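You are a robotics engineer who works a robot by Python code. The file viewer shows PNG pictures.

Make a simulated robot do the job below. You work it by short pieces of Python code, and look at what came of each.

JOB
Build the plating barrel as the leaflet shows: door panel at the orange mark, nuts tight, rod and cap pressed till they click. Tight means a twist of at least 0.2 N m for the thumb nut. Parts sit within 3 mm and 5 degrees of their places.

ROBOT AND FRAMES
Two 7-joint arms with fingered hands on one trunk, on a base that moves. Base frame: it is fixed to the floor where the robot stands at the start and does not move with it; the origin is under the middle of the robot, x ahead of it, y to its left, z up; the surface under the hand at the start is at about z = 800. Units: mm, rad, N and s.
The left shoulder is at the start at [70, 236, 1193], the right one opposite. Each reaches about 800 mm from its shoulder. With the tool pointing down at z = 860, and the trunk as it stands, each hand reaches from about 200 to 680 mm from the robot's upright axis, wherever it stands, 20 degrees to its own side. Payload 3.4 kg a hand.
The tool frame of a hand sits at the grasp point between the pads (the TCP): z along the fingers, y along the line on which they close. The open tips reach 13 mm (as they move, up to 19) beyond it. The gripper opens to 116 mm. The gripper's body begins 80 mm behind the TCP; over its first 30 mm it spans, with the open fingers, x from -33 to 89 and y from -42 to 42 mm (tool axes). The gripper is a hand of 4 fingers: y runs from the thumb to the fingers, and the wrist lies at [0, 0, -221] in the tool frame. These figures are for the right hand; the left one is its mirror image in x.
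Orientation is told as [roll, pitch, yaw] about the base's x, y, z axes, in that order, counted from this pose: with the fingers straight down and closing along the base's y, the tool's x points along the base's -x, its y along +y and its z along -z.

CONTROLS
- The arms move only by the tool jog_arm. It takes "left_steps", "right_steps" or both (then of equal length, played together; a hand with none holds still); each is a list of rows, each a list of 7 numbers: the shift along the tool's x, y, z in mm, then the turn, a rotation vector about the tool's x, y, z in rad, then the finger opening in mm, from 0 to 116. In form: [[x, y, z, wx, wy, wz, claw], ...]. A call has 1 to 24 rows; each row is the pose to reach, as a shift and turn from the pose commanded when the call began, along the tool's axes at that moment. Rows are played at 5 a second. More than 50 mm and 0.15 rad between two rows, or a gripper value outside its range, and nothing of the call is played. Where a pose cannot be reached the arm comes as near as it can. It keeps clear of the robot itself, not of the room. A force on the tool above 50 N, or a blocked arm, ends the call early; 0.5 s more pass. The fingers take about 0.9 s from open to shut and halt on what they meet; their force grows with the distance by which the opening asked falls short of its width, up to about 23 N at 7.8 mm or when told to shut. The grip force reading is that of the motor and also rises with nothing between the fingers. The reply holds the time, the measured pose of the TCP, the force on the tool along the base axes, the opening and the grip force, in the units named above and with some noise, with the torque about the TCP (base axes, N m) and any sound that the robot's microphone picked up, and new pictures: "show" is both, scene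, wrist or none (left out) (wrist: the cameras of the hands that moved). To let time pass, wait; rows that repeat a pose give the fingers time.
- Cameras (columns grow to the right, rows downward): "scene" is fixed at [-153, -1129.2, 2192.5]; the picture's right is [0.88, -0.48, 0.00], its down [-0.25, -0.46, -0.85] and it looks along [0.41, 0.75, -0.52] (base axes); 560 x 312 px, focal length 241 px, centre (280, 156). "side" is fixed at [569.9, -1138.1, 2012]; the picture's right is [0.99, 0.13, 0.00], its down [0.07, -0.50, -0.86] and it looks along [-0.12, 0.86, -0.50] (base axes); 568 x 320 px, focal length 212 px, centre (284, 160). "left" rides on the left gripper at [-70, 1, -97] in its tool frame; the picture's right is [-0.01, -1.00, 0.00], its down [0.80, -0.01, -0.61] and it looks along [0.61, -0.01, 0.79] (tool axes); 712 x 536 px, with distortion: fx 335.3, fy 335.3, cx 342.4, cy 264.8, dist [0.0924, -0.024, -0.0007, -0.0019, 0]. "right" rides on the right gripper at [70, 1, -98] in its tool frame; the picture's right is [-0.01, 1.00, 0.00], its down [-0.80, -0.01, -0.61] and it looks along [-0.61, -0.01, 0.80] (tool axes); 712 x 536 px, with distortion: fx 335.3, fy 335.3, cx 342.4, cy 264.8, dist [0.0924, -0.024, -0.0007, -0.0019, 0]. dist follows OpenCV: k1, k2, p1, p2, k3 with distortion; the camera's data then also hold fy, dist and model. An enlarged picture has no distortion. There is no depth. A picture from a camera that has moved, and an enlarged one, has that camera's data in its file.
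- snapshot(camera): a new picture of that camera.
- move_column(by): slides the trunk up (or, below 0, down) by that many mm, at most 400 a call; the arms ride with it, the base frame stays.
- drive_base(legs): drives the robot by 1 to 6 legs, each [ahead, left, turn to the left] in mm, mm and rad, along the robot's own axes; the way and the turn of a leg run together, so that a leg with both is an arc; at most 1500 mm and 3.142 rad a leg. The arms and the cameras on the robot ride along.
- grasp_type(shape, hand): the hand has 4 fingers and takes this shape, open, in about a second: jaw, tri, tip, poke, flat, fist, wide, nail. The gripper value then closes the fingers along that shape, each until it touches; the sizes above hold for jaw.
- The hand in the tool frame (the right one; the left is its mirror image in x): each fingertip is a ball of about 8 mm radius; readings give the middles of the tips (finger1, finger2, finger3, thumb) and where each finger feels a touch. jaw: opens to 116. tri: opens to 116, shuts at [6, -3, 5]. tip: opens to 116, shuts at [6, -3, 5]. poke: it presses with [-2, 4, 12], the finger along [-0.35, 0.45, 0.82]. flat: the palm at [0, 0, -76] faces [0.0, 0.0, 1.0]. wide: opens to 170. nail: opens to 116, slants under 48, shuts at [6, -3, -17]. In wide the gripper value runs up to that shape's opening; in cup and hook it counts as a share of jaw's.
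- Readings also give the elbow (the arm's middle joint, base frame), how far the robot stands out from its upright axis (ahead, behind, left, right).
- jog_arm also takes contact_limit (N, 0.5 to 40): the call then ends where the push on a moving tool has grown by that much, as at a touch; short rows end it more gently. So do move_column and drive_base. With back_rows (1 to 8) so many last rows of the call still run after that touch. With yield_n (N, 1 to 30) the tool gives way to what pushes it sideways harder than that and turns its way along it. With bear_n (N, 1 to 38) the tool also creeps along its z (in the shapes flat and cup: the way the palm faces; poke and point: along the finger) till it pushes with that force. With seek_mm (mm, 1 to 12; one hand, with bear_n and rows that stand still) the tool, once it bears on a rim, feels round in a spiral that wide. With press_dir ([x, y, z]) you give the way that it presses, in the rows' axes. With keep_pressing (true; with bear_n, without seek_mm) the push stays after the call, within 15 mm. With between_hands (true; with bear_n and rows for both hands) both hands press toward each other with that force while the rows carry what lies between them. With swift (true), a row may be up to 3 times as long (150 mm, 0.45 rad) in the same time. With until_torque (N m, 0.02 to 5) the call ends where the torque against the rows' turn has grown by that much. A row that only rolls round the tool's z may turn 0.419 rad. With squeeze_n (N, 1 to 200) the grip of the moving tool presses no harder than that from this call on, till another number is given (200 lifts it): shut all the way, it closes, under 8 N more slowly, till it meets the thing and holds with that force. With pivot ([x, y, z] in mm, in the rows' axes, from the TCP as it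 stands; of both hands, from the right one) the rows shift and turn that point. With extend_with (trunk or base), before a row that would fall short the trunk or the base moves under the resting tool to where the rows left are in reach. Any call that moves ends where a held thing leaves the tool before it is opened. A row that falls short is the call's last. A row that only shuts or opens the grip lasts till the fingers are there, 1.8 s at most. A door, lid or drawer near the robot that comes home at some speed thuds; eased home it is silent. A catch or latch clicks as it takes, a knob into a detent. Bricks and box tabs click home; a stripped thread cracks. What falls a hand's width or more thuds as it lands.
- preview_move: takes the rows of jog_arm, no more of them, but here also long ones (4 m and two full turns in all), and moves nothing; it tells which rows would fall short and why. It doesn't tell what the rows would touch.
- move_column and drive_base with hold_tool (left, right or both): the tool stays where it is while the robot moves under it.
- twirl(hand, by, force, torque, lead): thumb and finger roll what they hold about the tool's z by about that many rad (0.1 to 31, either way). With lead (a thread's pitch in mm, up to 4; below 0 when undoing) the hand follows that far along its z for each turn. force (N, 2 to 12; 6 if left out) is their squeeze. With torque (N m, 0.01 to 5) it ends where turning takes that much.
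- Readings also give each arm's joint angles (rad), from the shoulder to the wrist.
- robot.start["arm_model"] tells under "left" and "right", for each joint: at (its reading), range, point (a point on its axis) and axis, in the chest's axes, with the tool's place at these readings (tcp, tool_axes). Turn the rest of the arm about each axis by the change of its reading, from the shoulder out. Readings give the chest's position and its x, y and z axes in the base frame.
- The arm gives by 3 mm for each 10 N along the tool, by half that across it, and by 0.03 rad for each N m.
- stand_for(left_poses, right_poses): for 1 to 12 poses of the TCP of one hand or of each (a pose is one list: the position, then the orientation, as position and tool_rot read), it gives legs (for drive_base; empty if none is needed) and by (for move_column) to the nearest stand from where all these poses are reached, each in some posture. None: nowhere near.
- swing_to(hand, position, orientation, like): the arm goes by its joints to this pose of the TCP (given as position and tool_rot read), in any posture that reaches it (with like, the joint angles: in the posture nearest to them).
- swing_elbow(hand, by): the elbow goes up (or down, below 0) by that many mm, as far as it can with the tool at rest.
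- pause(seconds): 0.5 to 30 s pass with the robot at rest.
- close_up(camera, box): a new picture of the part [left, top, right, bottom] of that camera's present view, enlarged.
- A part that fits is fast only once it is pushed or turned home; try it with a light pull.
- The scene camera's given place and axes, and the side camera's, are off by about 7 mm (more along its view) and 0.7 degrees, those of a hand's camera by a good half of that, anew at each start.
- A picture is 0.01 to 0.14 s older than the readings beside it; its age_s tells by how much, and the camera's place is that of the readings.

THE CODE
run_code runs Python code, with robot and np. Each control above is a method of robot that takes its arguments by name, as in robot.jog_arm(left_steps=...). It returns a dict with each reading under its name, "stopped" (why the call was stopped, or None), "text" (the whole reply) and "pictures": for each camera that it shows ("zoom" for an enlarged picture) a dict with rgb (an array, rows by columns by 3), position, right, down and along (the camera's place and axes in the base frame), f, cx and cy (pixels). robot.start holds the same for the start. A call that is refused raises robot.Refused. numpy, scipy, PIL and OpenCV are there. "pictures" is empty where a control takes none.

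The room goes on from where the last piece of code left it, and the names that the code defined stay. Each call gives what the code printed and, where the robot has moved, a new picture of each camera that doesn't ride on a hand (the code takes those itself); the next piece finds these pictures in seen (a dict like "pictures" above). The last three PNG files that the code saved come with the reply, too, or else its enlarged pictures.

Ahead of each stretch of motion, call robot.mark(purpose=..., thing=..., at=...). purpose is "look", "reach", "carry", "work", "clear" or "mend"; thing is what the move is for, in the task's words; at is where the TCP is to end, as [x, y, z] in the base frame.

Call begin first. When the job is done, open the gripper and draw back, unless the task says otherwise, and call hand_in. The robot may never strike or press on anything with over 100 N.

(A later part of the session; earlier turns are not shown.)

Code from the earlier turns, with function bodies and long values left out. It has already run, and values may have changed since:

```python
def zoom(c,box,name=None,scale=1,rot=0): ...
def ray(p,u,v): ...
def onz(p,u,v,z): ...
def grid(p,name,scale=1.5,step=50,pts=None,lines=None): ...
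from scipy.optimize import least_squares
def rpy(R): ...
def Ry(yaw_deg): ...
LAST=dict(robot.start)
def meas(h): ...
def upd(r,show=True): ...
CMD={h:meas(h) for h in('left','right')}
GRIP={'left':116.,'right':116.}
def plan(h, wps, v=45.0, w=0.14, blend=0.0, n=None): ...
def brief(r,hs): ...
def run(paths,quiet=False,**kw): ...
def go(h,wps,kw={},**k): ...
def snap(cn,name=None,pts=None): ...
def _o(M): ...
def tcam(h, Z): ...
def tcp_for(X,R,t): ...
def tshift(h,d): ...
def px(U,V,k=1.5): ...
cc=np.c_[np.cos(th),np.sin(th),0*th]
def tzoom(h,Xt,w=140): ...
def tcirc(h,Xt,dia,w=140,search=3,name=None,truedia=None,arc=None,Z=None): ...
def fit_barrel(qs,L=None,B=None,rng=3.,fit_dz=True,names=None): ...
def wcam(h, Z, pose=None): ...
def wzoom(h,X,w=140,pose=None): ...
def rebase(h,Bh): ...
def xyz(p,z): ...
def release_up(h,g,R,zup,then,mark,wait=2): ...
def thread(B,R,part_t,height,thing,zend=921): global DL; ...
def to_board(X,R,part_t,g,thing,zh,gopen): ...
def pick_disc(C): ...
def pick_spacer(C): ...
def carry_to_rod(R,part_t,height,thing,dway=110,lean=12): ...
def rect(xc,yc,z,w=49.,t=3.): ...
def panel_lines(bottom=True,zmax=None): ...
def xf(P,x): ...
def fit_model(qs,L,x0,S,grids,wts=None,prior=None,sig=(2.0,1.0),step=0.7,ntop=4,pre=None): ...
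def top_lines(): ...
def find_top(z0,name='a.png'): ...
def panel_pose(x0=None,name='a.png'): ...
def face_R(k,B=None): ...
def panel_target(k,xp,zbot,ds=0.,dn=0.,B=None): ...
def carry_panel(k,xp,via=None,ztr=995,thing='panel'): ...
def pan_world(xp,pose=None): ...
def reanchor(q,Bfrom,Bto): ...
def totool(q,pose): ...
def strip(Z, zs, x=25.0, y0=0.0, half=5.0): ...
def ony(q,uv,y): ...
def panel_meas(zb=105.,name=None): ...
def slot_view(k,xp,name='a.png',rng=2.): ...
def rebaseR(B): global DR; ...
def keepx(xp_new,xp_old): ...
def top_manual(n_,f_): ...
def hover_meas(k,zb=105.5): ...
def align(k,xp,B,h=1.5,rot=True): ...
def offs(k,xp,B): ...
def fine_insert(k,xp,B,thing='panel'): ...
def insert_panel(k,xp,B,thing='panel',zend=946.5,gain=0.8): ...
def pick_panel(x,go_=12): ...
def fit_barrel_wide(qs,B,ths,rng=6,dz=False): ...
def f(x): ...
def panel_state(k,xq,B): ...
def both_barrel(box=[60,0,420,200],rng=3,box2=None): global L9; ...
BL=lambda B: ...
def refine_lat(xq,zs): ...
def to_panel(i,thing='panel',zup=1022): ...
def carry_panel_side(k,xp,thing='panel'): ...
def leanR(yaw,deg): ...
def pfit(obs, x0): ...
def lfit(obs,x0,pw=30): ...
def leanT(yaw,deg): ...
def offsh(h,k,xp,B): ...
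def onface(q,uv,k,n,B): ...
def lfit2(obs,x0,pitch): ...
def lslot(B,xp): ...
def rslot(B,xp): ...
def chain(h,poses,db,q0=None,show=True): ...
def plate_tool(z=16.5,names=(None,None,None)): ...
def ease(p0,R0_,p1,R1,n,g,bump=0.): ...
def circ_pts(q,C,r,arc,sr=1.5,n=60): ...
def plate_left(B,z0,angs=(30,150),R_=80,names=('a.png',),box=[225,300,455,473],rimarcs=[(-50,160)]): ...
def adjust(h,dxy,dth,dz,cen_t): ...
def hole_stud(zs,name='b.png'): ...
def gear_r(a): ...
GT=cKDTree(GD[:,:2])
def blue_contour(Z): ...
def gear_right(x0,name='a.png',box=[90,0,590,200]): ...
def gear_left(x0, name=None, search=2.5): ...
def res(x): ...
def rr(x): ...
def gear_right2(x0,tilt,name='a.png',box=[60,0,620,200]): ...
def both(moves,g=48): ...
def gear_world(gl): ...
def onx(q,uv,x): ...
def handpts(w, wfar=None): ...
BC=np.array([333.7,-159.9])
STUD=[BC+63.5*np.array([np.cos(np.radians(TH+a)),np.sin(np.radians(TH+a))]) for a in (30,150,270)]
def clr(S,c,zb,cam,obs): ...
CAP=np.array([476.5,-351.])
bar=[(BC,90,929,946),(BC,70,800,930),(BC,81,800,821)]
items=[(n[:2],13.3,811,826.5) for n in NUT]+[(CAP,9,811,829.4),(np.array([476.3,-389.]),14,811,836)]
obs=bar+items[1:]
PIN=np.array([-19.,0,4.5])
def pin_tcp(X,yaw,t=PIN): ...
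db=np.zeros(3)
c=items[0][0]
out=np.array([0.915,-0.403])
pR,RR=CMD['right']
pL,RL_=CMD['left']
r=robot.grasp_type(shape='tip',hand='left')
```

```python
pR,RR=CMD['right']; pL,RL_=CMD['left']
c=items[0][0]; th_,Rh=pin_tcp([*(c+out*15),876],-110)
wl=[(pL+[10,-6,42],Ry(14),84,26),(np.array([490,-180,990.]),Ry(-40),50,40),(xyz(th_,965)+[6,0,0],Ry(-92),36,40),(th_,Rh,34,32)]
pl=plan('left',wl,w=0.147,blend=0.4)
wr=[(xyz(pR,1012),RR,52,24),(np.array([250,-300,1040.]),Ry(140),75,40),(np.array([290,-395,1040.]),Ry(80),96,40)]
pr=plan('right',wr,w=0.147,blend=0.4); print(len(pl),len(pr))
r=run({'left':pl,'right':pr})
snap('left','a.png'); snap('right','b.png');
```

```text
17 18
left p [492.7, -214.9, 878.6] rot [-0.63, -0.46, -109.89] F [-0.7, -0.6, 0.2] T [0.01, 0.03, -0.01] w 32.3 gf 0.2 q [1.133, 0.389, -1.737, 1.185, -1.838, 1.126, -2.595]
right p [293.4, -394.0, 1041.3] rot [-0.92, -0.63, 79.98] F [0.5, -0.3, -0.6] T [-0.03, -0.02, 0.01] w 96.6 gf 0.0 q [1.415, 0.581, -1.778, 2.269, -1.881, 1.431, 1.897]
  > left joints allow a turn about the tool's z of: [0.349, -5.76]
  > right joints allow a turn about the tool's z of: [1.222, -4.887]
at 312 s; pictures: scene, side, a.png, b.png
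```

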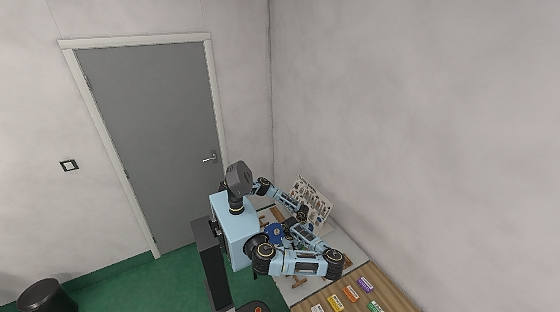

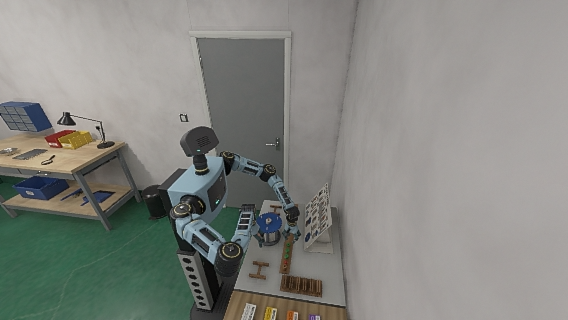

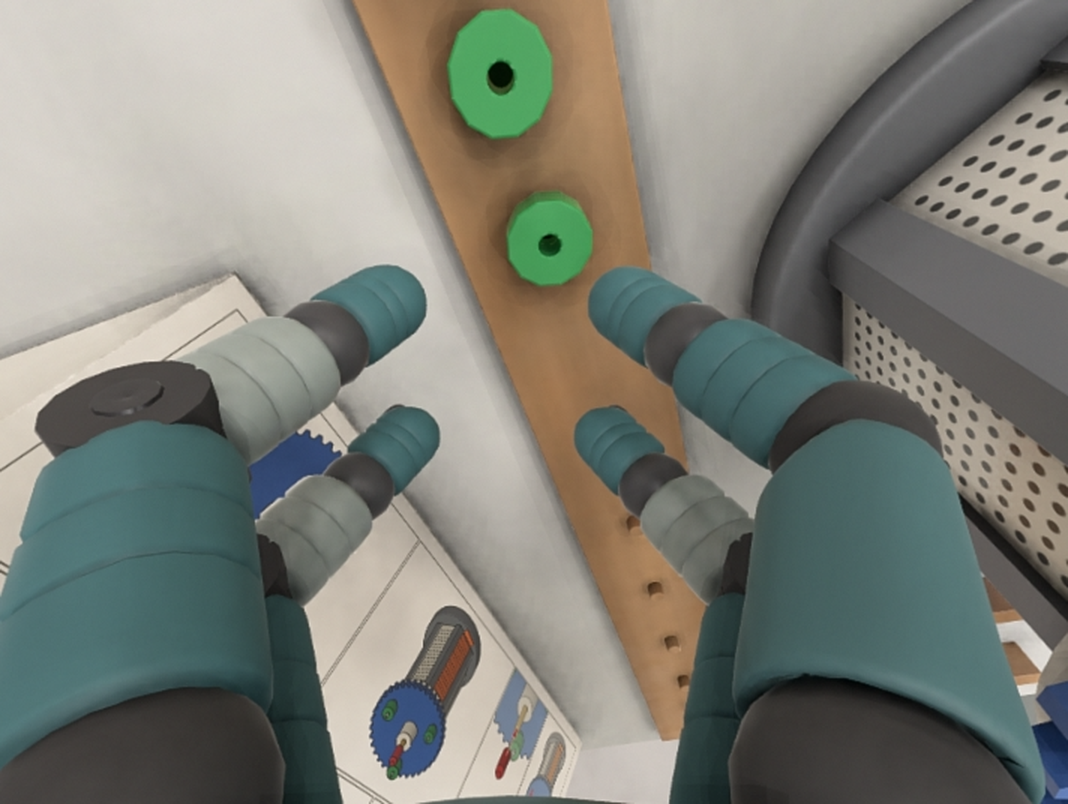

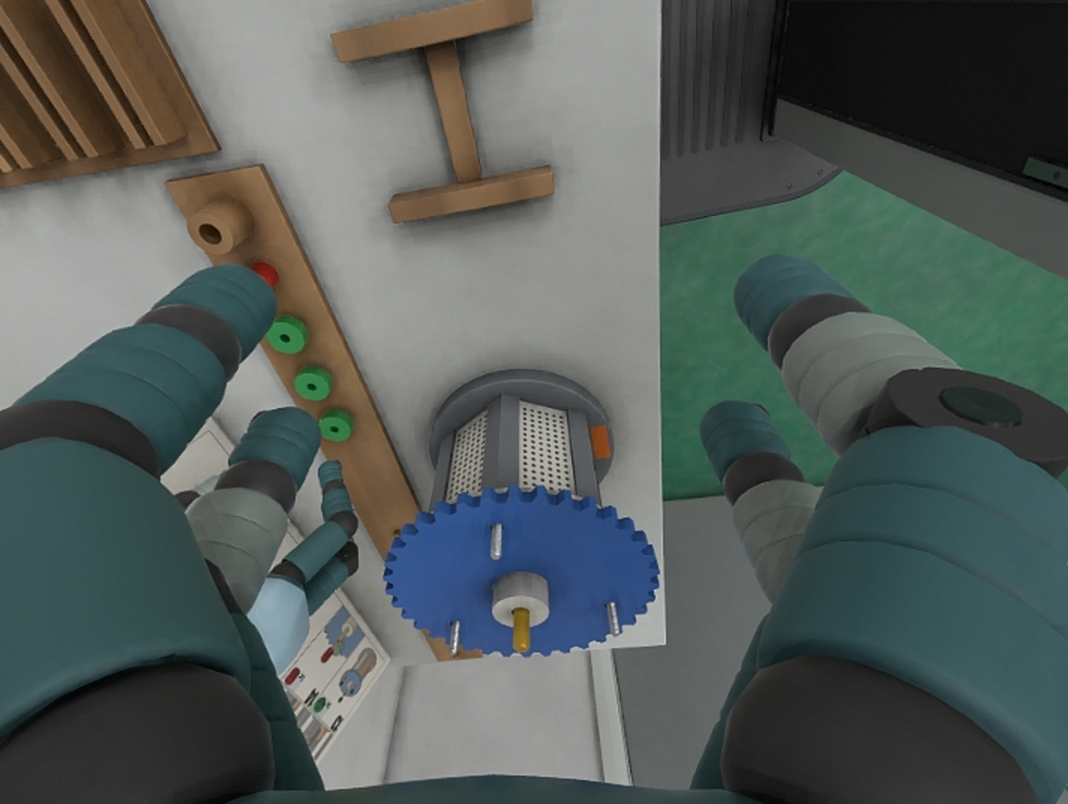

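```python
CMD['left']=meas('left'); CMD['right']=meas('right')
def nut_find(uv,z,name='a.png'):
    q=tcam('left',snap('left')); X=onz(q,*uv,z) if len(uv)==2 else uv; Z=tzoom('left',X,110)
    h=tcirc('left',X,6.75,search=2,Z=Z)
    pts=circ_pts(Z,h[0],12.9,(0,357),1.5,120); P=np.array([onz(Z,*u,z) for u in pts])-h[0]; a=np.arctan2(P[:,1],P[:,0]); rr=np.hypot(P[:,0],P[:,1]); m=P[:,0]>-2
    best=min((np.median(np.abs(rr[m]*np.cos((a[m]-ph+np.pi/12)%(np.pi/6)-np.pi/12)-np.median(rr[m]*np.cos((a[m]-ph+np.pi/12)%(np.pi/6)-np.pi/12)))),ph) for ph in np.radians(np.arange(-15,15,.5)))
    ph=best[1]; ap=np.median(rr[m]*np.cos((a[m]-ph+np.pi/12)%(np.pi/6)-np.pi/12))
    aa=ph+np.pi/12+np.arange(13)*np.pi/6; grid(Z,name,1.2,0,lines=[h[0]+ap/np.cos(np.pi/12)*np.c_[np.cos(aa),np.sin(aa),0*aa],h[0]+h[2]/2*cc])
    print('nut',h[0],'hole %.2f flats %.2f flat normal at %.1f'%(h[2],2*ap,np.degrees(ph))); return h[0],ph,2*ap
X,ph,af=nut_find(px(549,244),52.)
Zo=wcam('right',zoom('right',[245,315,455,473],'b.png',1.5))
```

```text
nut [-13.83 -12.4   52.  ] hole 6.72 flats 25.05 flat normal at -4.0
at 312 s; pictures: a.png, b.png
```

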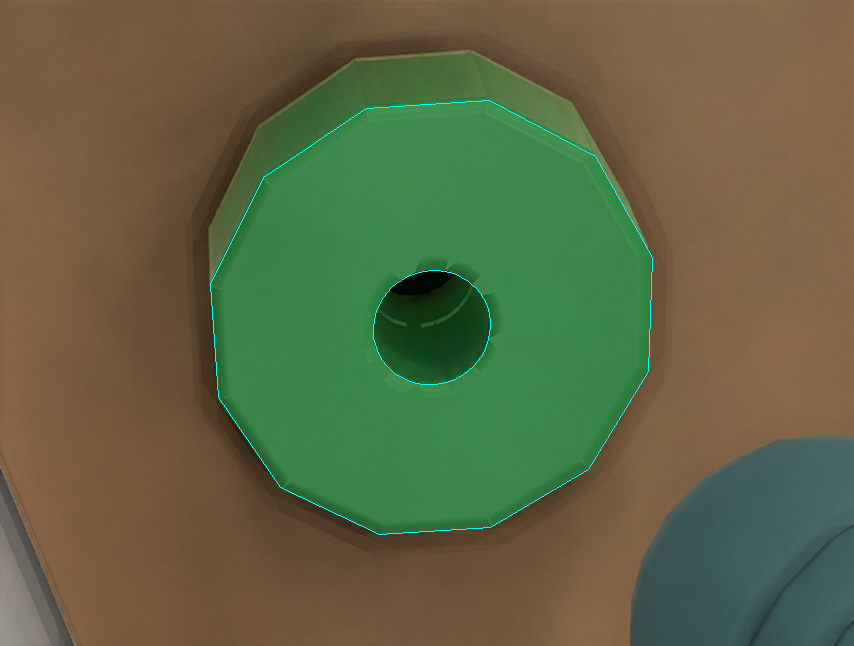

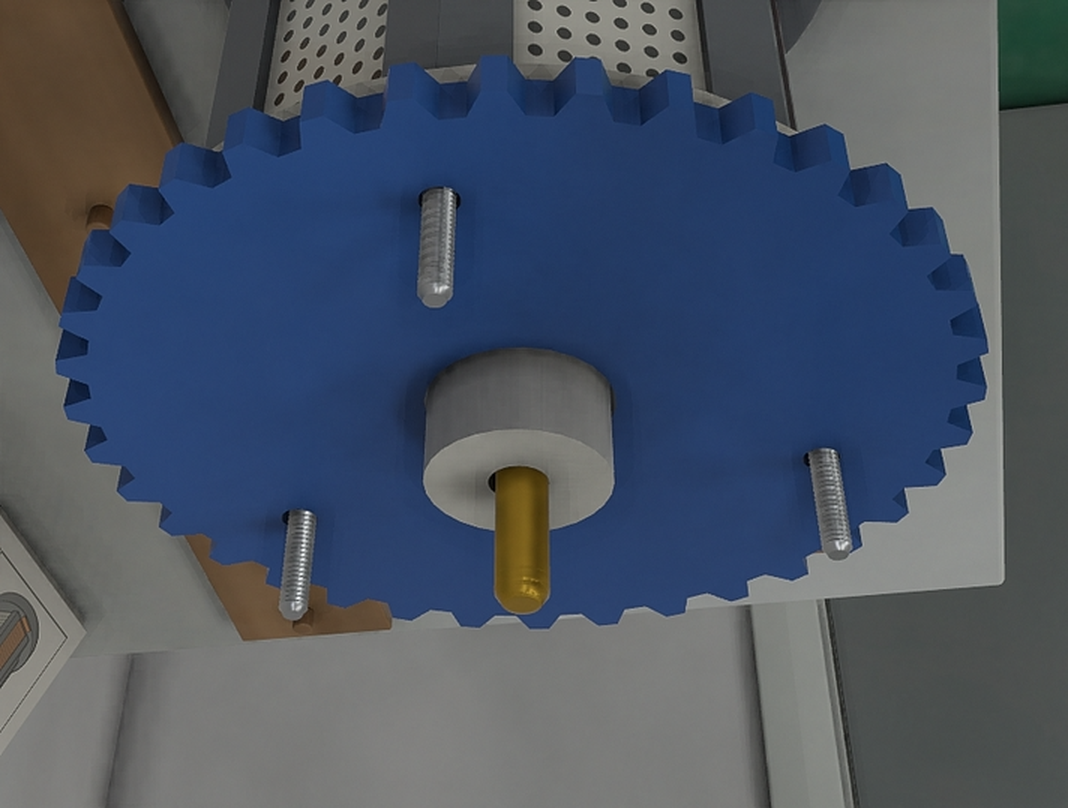

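```python
def to_nut(X,ph,top=-0.5,g=33,x0=-19.5):
    p,R=CMD['left']; W=p+R@X; yaw=np.degrees(rpy(R)[2])-np.degrees(ph); t,Rt=pin_tcp(W,yaw,np.array([x0,0,top])); d=p-t
    return run({'left':[(t+d*[a,a,b],Rt,g) for a,b in ((.6,.66),(.2,.36),(0,.14),(0,.03),(0,0))]})
X[2]=52.3
r=to_nut(X,ph)
X,ph,af=nut_find(np.array([-19.5,0,-0.5]),-0.5); snap('left','b.png');
```

```text
left p [481.2, -205.2, 823.8] rot [0.06, 0.06, -105.71] F [0.0, 0.2, 0.4] T [0.01, 0.02, -0.02] w 31.8 gf 0.1 q [1.035, 0.349, -1.766, 1.068, -1.883, 1.012, -2.555]
  > left joints allow a turn about the tool's z of: [0.349, -5.76]
nut [-19.35   0.48  -0.5 ] hole 6.78 flats 25.28 flat normal at -0.5
at 314 s; pictures: scene, side, a.png, b.png
```

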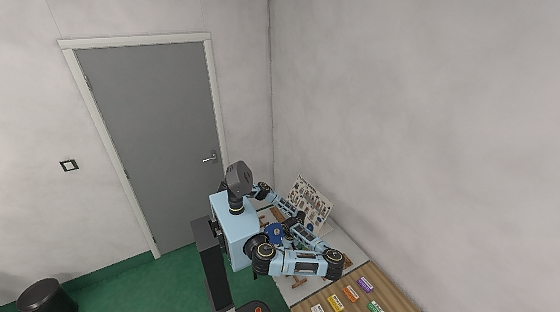

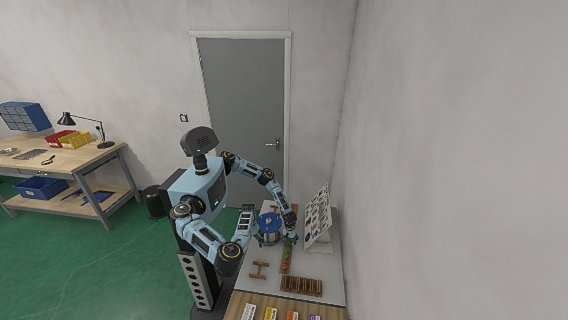

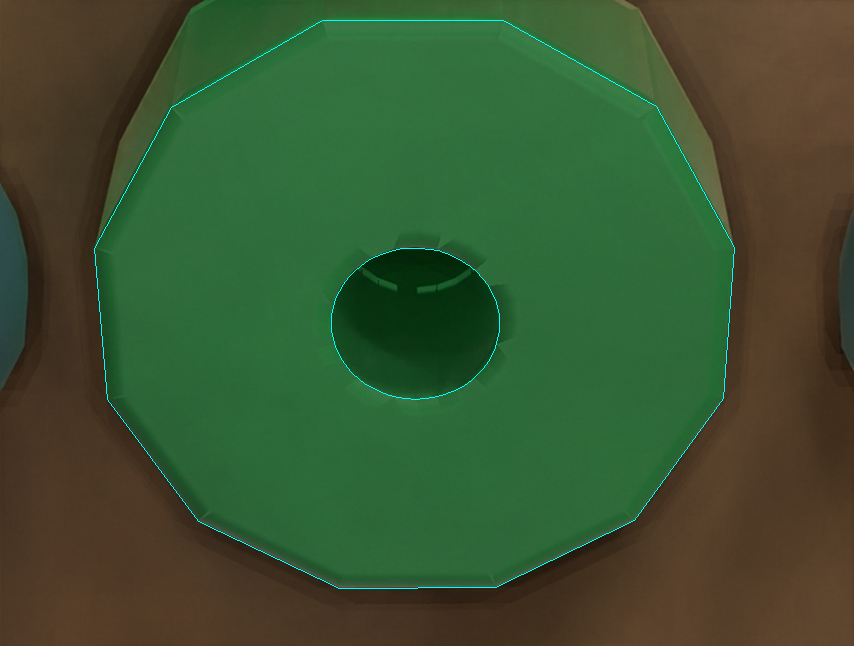

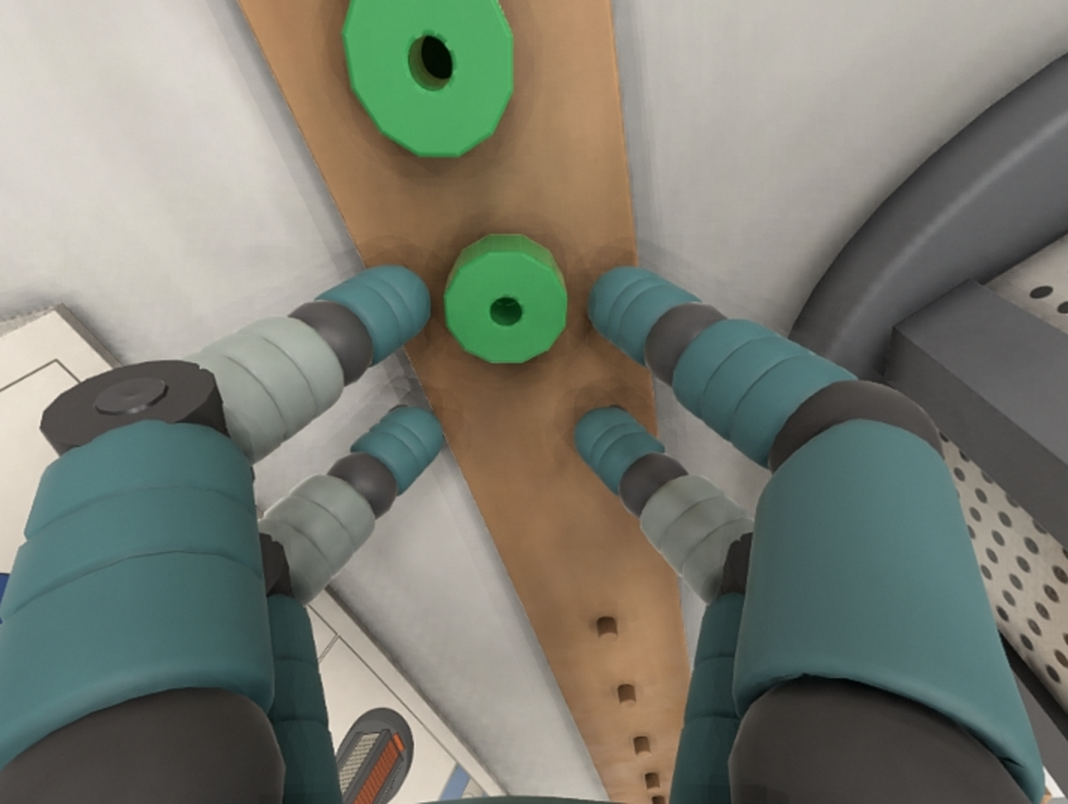

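```python
R=CMD['left'][1]; p=tshift('left',[0,0.6,0])
r=run({'left':[(p,R,27),(p,R,0),(p,R,0)]},squeeze_n=8); print(r['left_fingertips'])
robot.mark(purpose='carry',thing='thumb nut 1',at=pin_tcp([*STUD[0],975],-100)[0].tolist())
o3=np.r_[out,0]
r=run({'left':[(p+[0,0,z]+o3*d,R,0) for z,d in ((3,0),(10,0),(20,1),(30,5))]}); print(r['left_fingertips'])
X,ph,af=nut_find(np.array([-19.5,0,-1.]),-1.1); snap('left','b.png'); Zo=wcam('right',zoom('right',[175,255,265,323],'c.png',1))
```

```text
left p [481.6, -205.2, 824.2] rot [0.06, 0.06, -105.71] F [0.4, -0.1, -0.8] T [-0.03, -0.01, 0.01] w 19.1 gf 0.1 q [1.035, 0.349, -1.765, 1.068, -1.881, 1.014, -2.557]
  > left_mean force: [-0.14, 0.08, 0.21]
  > right_mean force: [-0.08, 0.01, 0.13]
  > left joints allow a turn about the tool's z of: [0.349, -5.76]
[[-19.0, 20.7, 4.2], [18.8, 10.5, 5.6], [19.4, -11.4, 5.2], [-18.9, -22.3, 5.6]]
left p [485.6, -206.1, 854.9] rot [0.06, 0.06, -105.71] F [-0.4, 1.4, -1.0] T [-0.01, 0.01, 0.02] w 14.5 gf 7.9 q [1.091, 0.394, -1.754, 1.166, -1.874, 1.07, -2.524]
  > left_touch: [[-18.6, 10.9, 4.0], -, -, [-17.7, -13.2, 4.7]]
  > left joints allow a turn about the tool's z of: [0.349, -5.934]
[[-18.8, 17.5, 3.6], [18.9, 5.9, 3.7], [18.8, -5.9, 4.2], [-17.6, -17.6, 4.1]]
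nut [-19.58  -0.79  -1.  ] hole 6.75 flats 25.12 flat normal at -7.0
at 317 s; pictures: scene, side, a.png, b.png, c.png
```

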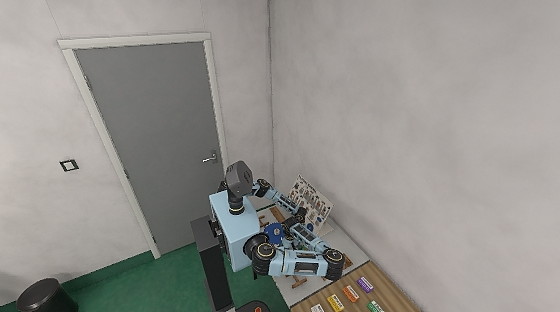

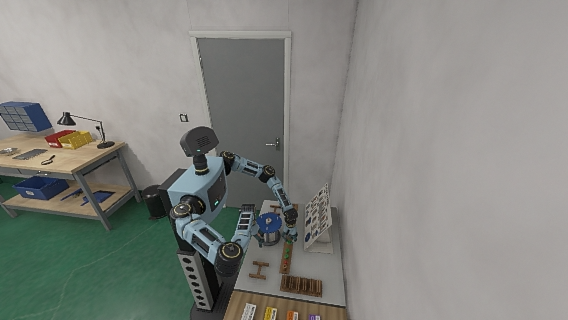

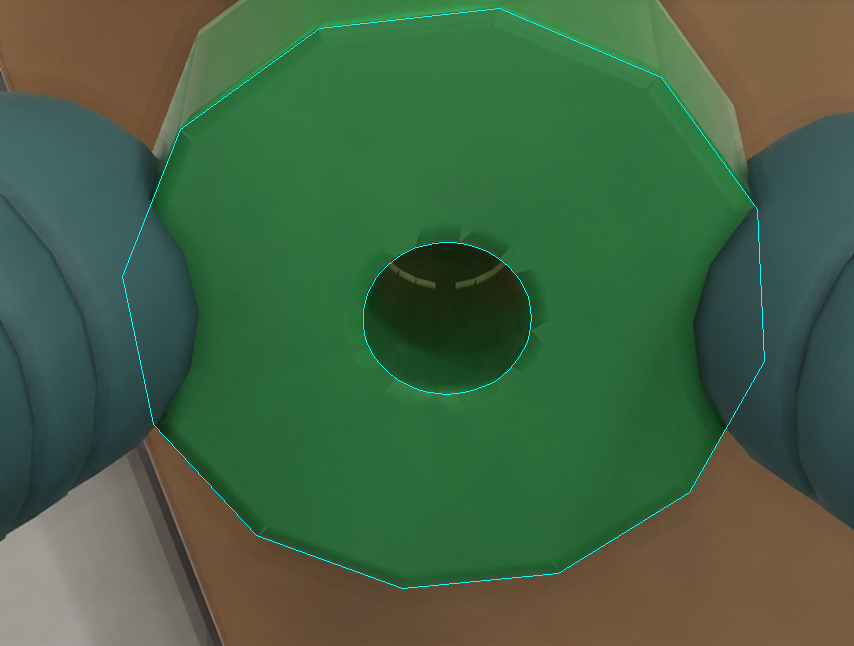

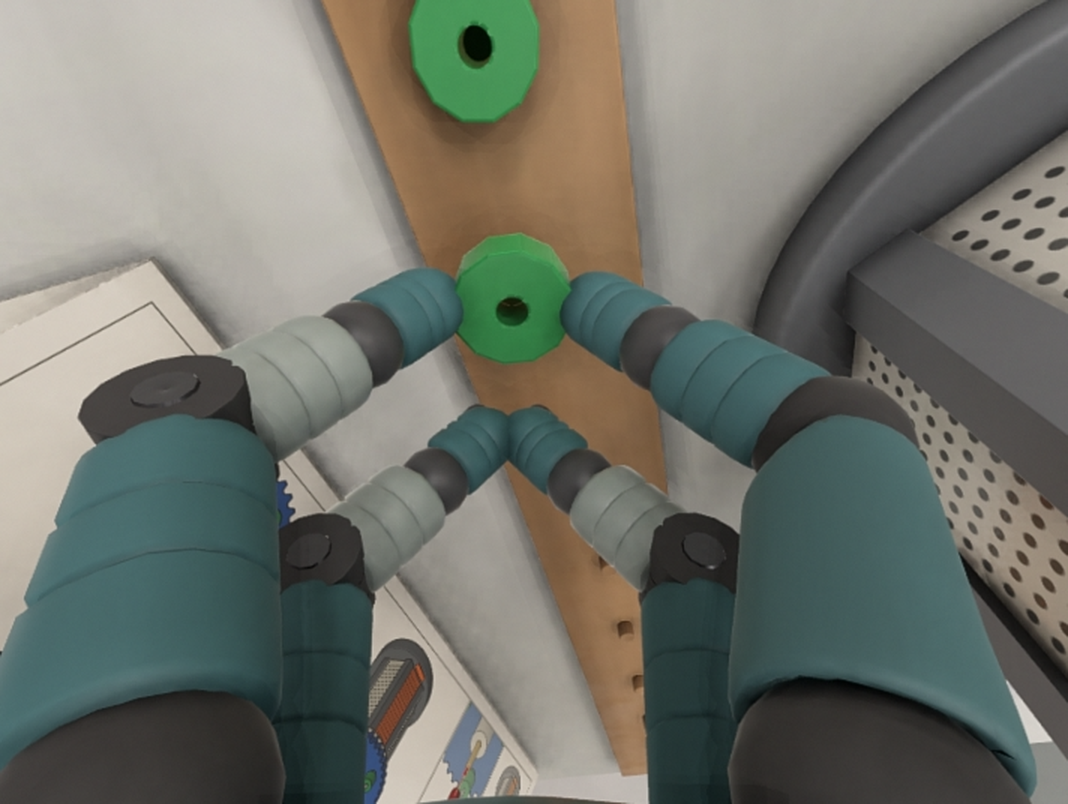

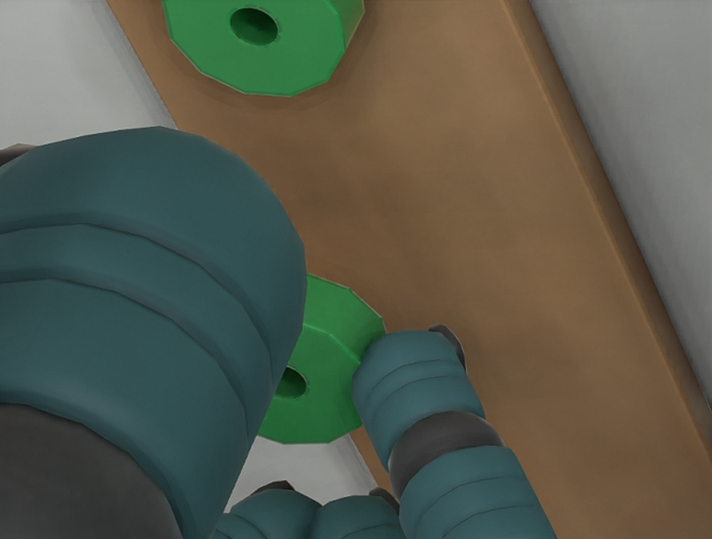

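```python
NT=X.copy(); p,R=CMD['left']; t,Rt=pin_tcp([*STUD[0],1001],-105.7,NT)
r=go('left',[(p+o3*14+[0,0,40],R,0,22),(xyz(p+o3*12,965),R,0,30),(t+[45,-40,8],Rt,0,32),(t,Rt,0,20)],blend=0.5)
X,ph,af=nut_find(NT,NT[2]); snap('left','b.png'); Zo=wcam('right',zoom('right',[245,350,395,463],'c.png',1.5))
```

```text
left p [394.3, -105.5, 999.1] rot [0.06, 0.0, -105.94] F [-0.2, 0.1, -0.5] T [0.02, 0.0, -0.02] w 14.4 gf 8.4 q [1.306, 1.063, -1.716, 2.037, -1.868, 1.295, -2.391]
  > left_touch: [[-18.4, 10.7, 3.9], -, -, [-18.0, -13.5, 4.1]]
  > left joints allow a turn about the tool's z of: [0.524, -5.411]
nut [-19.58  -0.8   -1.  ] hole 6.76 flats 25.19 flat normal at -7.5
at 320 s; pictures: scene, side, a.png, b.png, c.png
```

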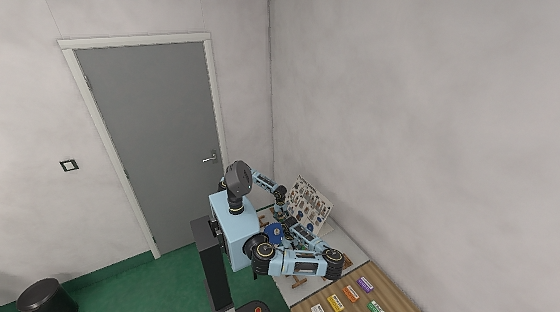

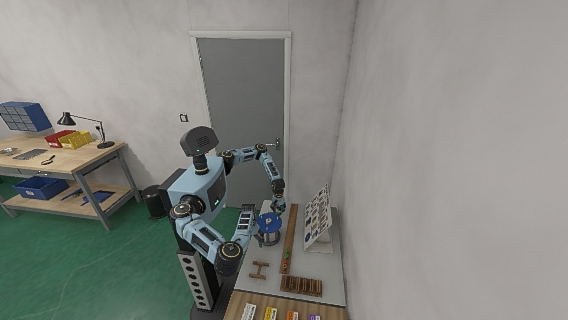

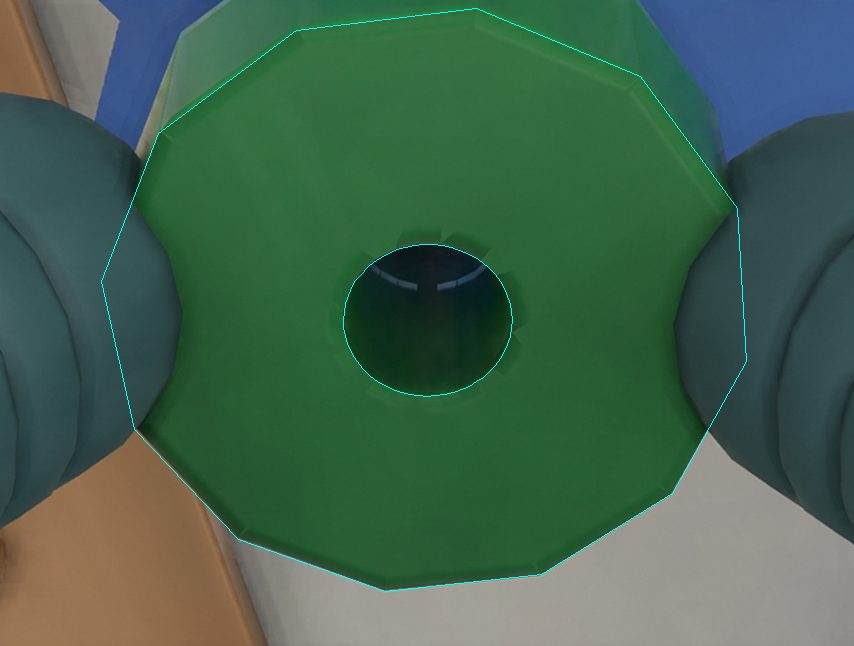

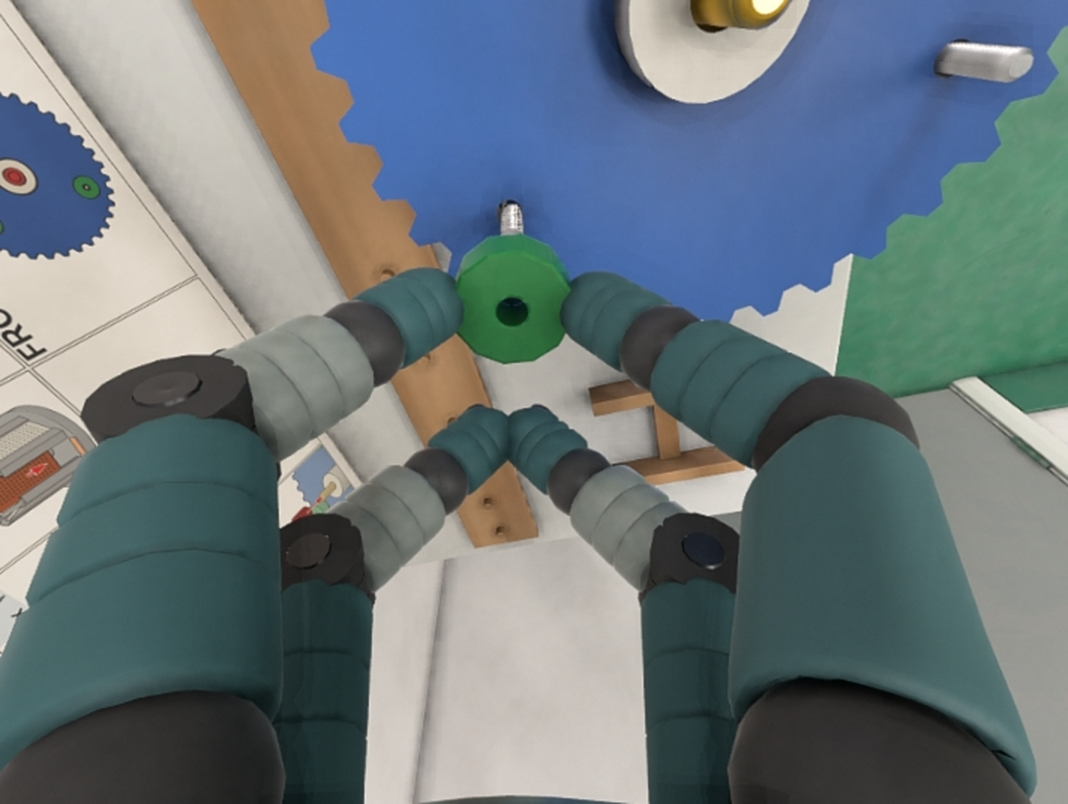

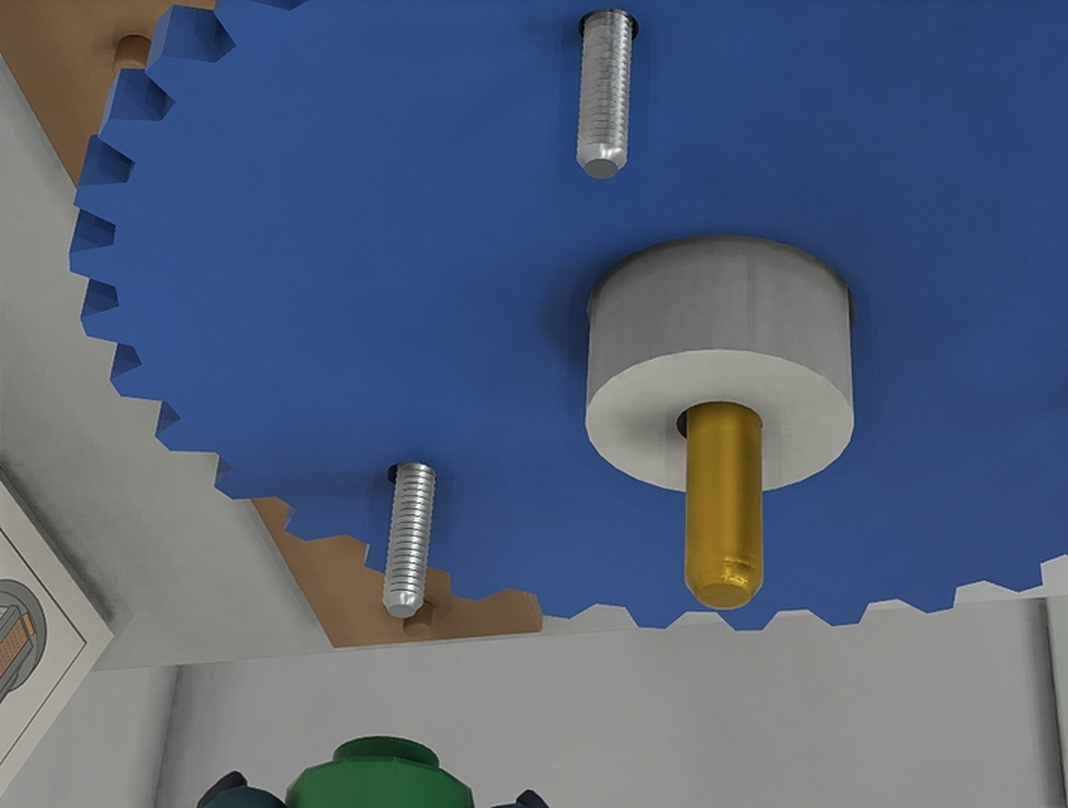

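```python
Zs1=tcam('left',zoom('left',[305,115,375,168],'a.png',1.5))
Zw=tcam('left',zoom('left',[190,0,712,230]))
# height of the gear top from its teeth
c=blue_contour(Zw)[::2]; D=np.array([ray(Zw,u,v)[1] for u,v in c]); o=Zw['position']; p,R=CMD['left']; g0=R.T@(np.r_[BC,945.6]-p); print(g0)
def gear_top(Z,g0,a0):
    c=blue_contour(Z)[::2]; D=np.array([ray(Z,u,v)[1] for u,v in c]); o=Z['position']
    P0=o+D*((g0[2]-o[2])/D[:,2])[:,None]-g0; rr=np.hypot(P0[:,0],P0[:,1]); facing=((g0[:2]+P0[:,:2]-o[:2])*P0[:,:2]).sum(1)>0; D=D[(rr>80)&(rr<94)&facing]
    def res(x):
        P=(o+D*((x[2]-o[2])/D[:,2])[:,None]-x[:3]); a=-x[3]; P=P[:,:2]@np.array([[np.cos(a),np.sin(a)],[-np.sin(a),np.cos(a)]]); return GT.query(P)[0]
    x0=np.r_[g0,a0]; s=min((least_squares(res,x0+[0,0,0,d],loss='cauchy',f_scale=.3,x_scale=[1,1,1,.01],bounds=(x0-[6,6,6,.1],x0+[6,6,6,.1])) for d in np.radians([-2,0,2])),key=lambda s:s.cost)
    print('gear',s.x[:3],'tooth %.2f'%np.degrees(s.x[3]),'res %.2f'%np.median(s.fun),len(D)); return s.x
def ang_tool(h,aw): d=CMD[h][1].T@np.array([np.cos(np.radians(aw)),np.sin(np.radians(aw)),0]); return np.arctan2(d[1],d[0])
gt=gear_top(Zw,g0,ang_tool('left',32.7)); print('hole',gt[:3]+63.5*np.array([np.cos(gt[3]),np.sin(gt[3]),0]))
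```

```text
[-67.06 -42.95  54.4 ]
gear [-70.08 -43.    53.62] tooth 41.84 res 0.23 460
hole [-22.78  -0.64  53.62]
at 320 s; pictures: a.png
```

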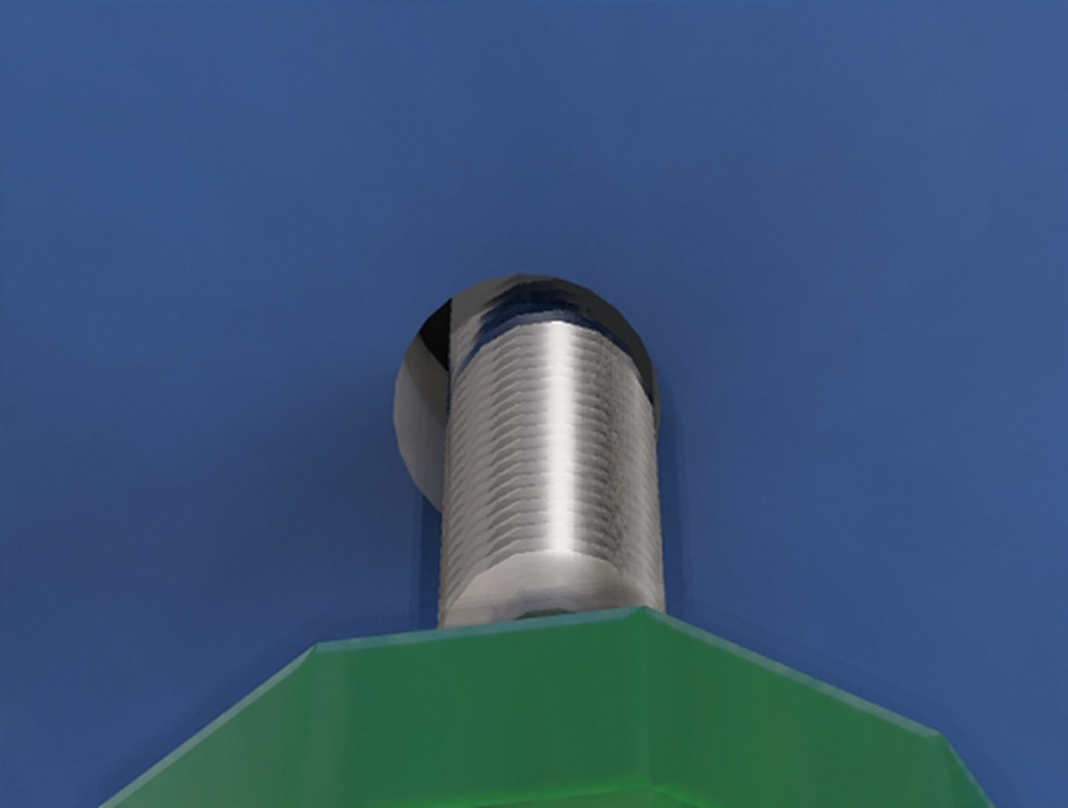

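```python
h=tcirc('left',onz(Zs1,*px(527,408),53.6),7.5,search=1,Z=Zs1,arc=(80,250)); print('hole',h)
print('tip near edge',onz(Zs1,*px(552,609),34.0),'sides',onz(Zs1,*px(439,620),36),onz(Zs1,*px(665,605),36), 'chamfer start',onz(Zs1,*px(552,550),36))
```

```text
hole (array([-21.3 ,  -0.48,  53.6 ]), array([-21.24,  -0.48,  53.81]), np.float64(7.49), np.float64(0.18))
tip near edge [-23.62  -1.01  34.  ] sides [-22.61   1.87  36.  ] [-23.05  -3.92  36.  ] chamfer start [-24.43  -1.01  36.  ]
at 320 s; pictures: none, as the robot has not moved
```

```python
R=CMD['left'][1]; t=tshift('left',[-2.0,-0.2,0]); z0=t[2]
r=run({'left':[(t-[0,0,z],R,0) for z in (6,13,18,20,22,24,26,29,32,35,38,40)]},contact_limit=3); print(r['left_fingertips'],z0-CMD['left'][0][2])
X,ph,af=nut_find(NT,NT[2]); Zo=wcam('right',zoom('right',[270,390,340,443],'c.png',1.5))
```

```text
left p [394.4, -107.1, 962.1] rot [0.0, -0.11, -105.83] F [1.0, -0.1, 1.0] T [-0.02, 0.01, 0.01] w 14.6 gf 8.4 q [1.237, 1.019, -1.745, 1.972, -1.93, 1.225, -2.384]
  > left_touch: [[-18.8, 11.2, 4.1], -, -, [-19.2, -13.3, 4.0]]
  > left joints allow a turn about the tool's z of: [0.524, -5.411]
  > stopped in row 12 (left hand): the force on the tool changed by as much as was asked; the commanded pose now lies on the row's line, as far along as the tool got
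STOPPED stopped in row 12 (left hand): the force on the tool changed by as much as was asked; the commanded pose now lies on the row's line, as far along as the tool got
[[-18.8, 17.5, 3.6], [18.9, 5.9, 3.7], [18.8, -5.9, 4.2], [-19.2, -17.5, 4.2]] 37.89999999999998
nut [-19.6   -0.85  -1.  ] hole 6.60 flats 25.17 flat normal at -9.0
at 323 s; pictures: scene, side, a.png, c.png
```

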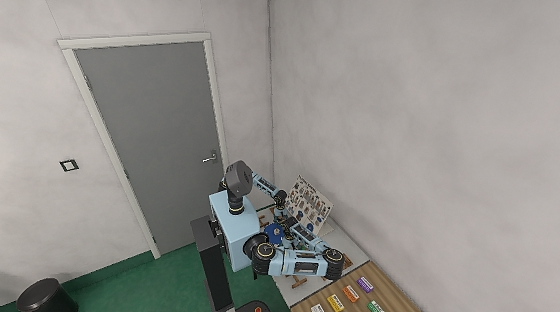

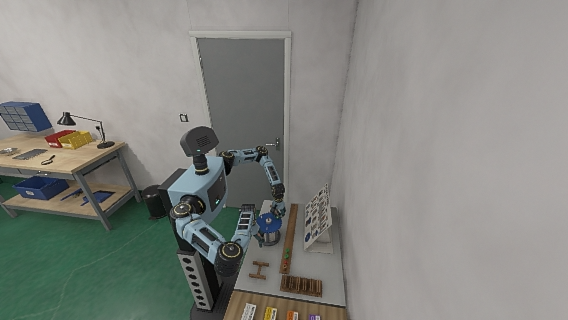

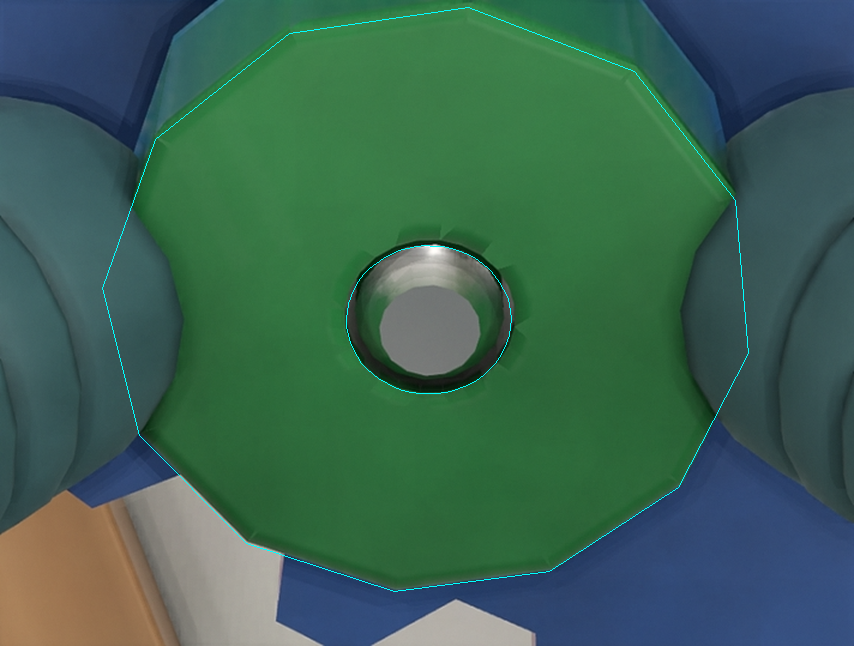

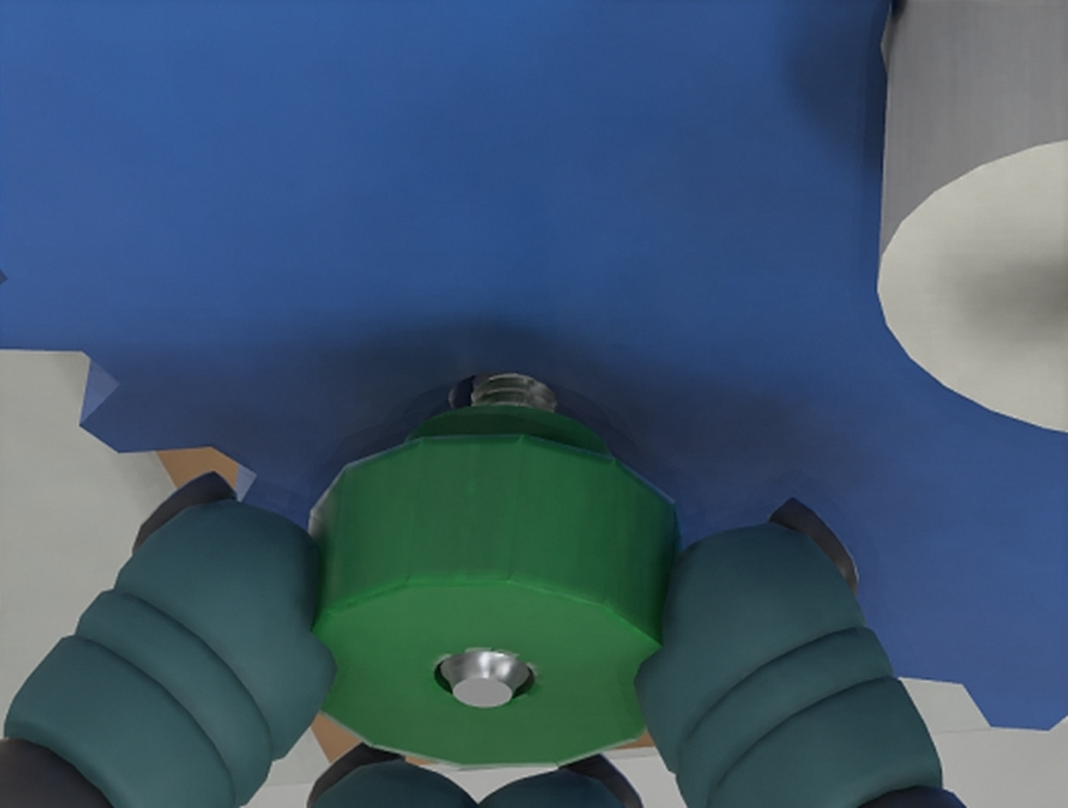

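```python
def zon(q,uv,xy):
    o,d=ray(q,*uv); t_=((np.array(xy)-o[:2])@d[:2])/(d[:2]@d[:2]); return o+d*t_
tip=onz(Zo,*px(483,692),965.2); print('tip',tip); u=(Zo['position'][:2]-tip[:2]); u/=np.linalg.norm(u)
for nm,uv,r_ in [('stud base',(512,374),3),('collar bottom',(510,405),7.5),('knob bottom',(500,436),12.7),('knob top',(490,578),12.7),('hole centre',(485,676),0)]: print(nm,zon(Zo,px(*uv),tip[:2]+u*r_))
print(LAST['text'])
```

```text
tip [ 388.07 -121.44  965.2 ]
stud base [ 387.49 -124.4   944.34]
collar bottom [ 386.   -128.65  949.05]
knob bottom [ 384.81 -133.73  954.09]
knob top [ 384.46 -133.62  963.84]
hole centre [ 388.05 -121.43  964.12]
time: 322.8
left_position: [394.4, -107.1, 962.1]
left_tool_rot: [0.0, -0.002, -1.847]
left_ft_force: [1.0, -0.1, 1.0]
left_wrist_torque: [-0.02, 0.01, 0.01]
left_gripper_width: 14.6
left_grasp_force: 8.4
left_shape: tip
left_fingertips: [[-18.8, 17.5, 3.6], [18.9, 5.9, 3.7], [18.8, -5.9, 4.2], [-19.2, -17.5, 4.2]]
left_touch: [[-18.8, 11.2, 4.1], -, -, [-19.2, -13.3, 4.0]]
left_joint angles: [1.237, 1.019, -1.745, 1.972, -1.93, 1.225, -2.384]
left_elbow: [221.4, 121.0, 1295.2]
right_position: [293.4, -393.5, 1041.1]
right_tool_rot: [-0.016, -0.011, 1.398]
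right_ft_force: [-0.6, 0.5, 0.1]
right_wrist_torque: [0.04, 0.02, -0.01]
right_gripper_width: 96.6
right_grasp_force: 0.0
right_shape: tip
right_fingertips: [[18.6, 56.3, 4.7], [-19.0, 56.5, 4.6], [-19.4, -55.7, 5.3], [18.9, -56.7, 4.7]]
right_joint angles: [1.415, 0.581, -1.778, 2.267, -1.881, 1.431, 1.895]
right_elbow: [305.5, -693.1, 1310.8]
left joints allow a turn about the tool's z of: [0.524, -5.411]
trunk travel left (down, up): [-863.0, 77.0]
robot x, y, heading: [-5.9, -332.9, 0.005]
stands out: [452.0, 263.0, 523.0, 426.0]
chest position: [-3.4, -333.2, 1357.1]
chest axes: [[1.0, -0.0018, -0.0026], [0.0018, 1.0, -0.0006], [0.0026, 0.0006, 1.0]]
stopped in row 12 (left hand): the force on the tool changed by as much as was asked; the commanded pose now lies on the row's line, as far along as the tool got
at 323 s; pictures: none, as the robot has not moved
```

```python
robot.mark(purpose='work',thing='thumb nut 1',at=(CMD['left'][0]-[0,0,4]).tolist())
r=robot.twirl(hand='left',by=0.25,force=6,torque=0.25); upd(r,False); brief(r,['left']); print(r['left_fingertips'])
X,ph,af=nut_find(NT,NT[2]); snap('left','b.png'); Zo=wcam('right',zoom('right',[270,390,340,443],'c.png',1.5))
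```

```text
left p [392.3, -105.7, 963.4] rot [-0.06, -0.23, -62.62] F [-0.8, 2.9, -1.1] T [0.03, 0.03, 0.0] w 4.0 gf 5.8 q [1.159, 1.031, -1.655, 1.974, -1.951, 1.257, -1.651]
  > left_mean force: [-0.19, 1.57, -0.19]
  > left_touch: [[-24.6, 4.8, 3.8], -, -, [-22.4, -1.9, 2.3]]
  > right_mean force: [-0.1, 0.1, -0.14]
  > fingers rolled: 0.0
  > strokes: 1
  > stopped: the grip shut on nothing
STOPPED the grip shut on nothing
[[-19.4, 7.1, 2.7], [18.9, 5.9, 3.7], [18.8, -5.9, 4.2], [-19.0, -6.9, 3.0]]
nut [-22.44  -2.96  -1.  ] hole 6.27 flats 25.38 flat normal at -7.0
at 340 s; pictures: scene, side, a.png, b.png, c.png
```

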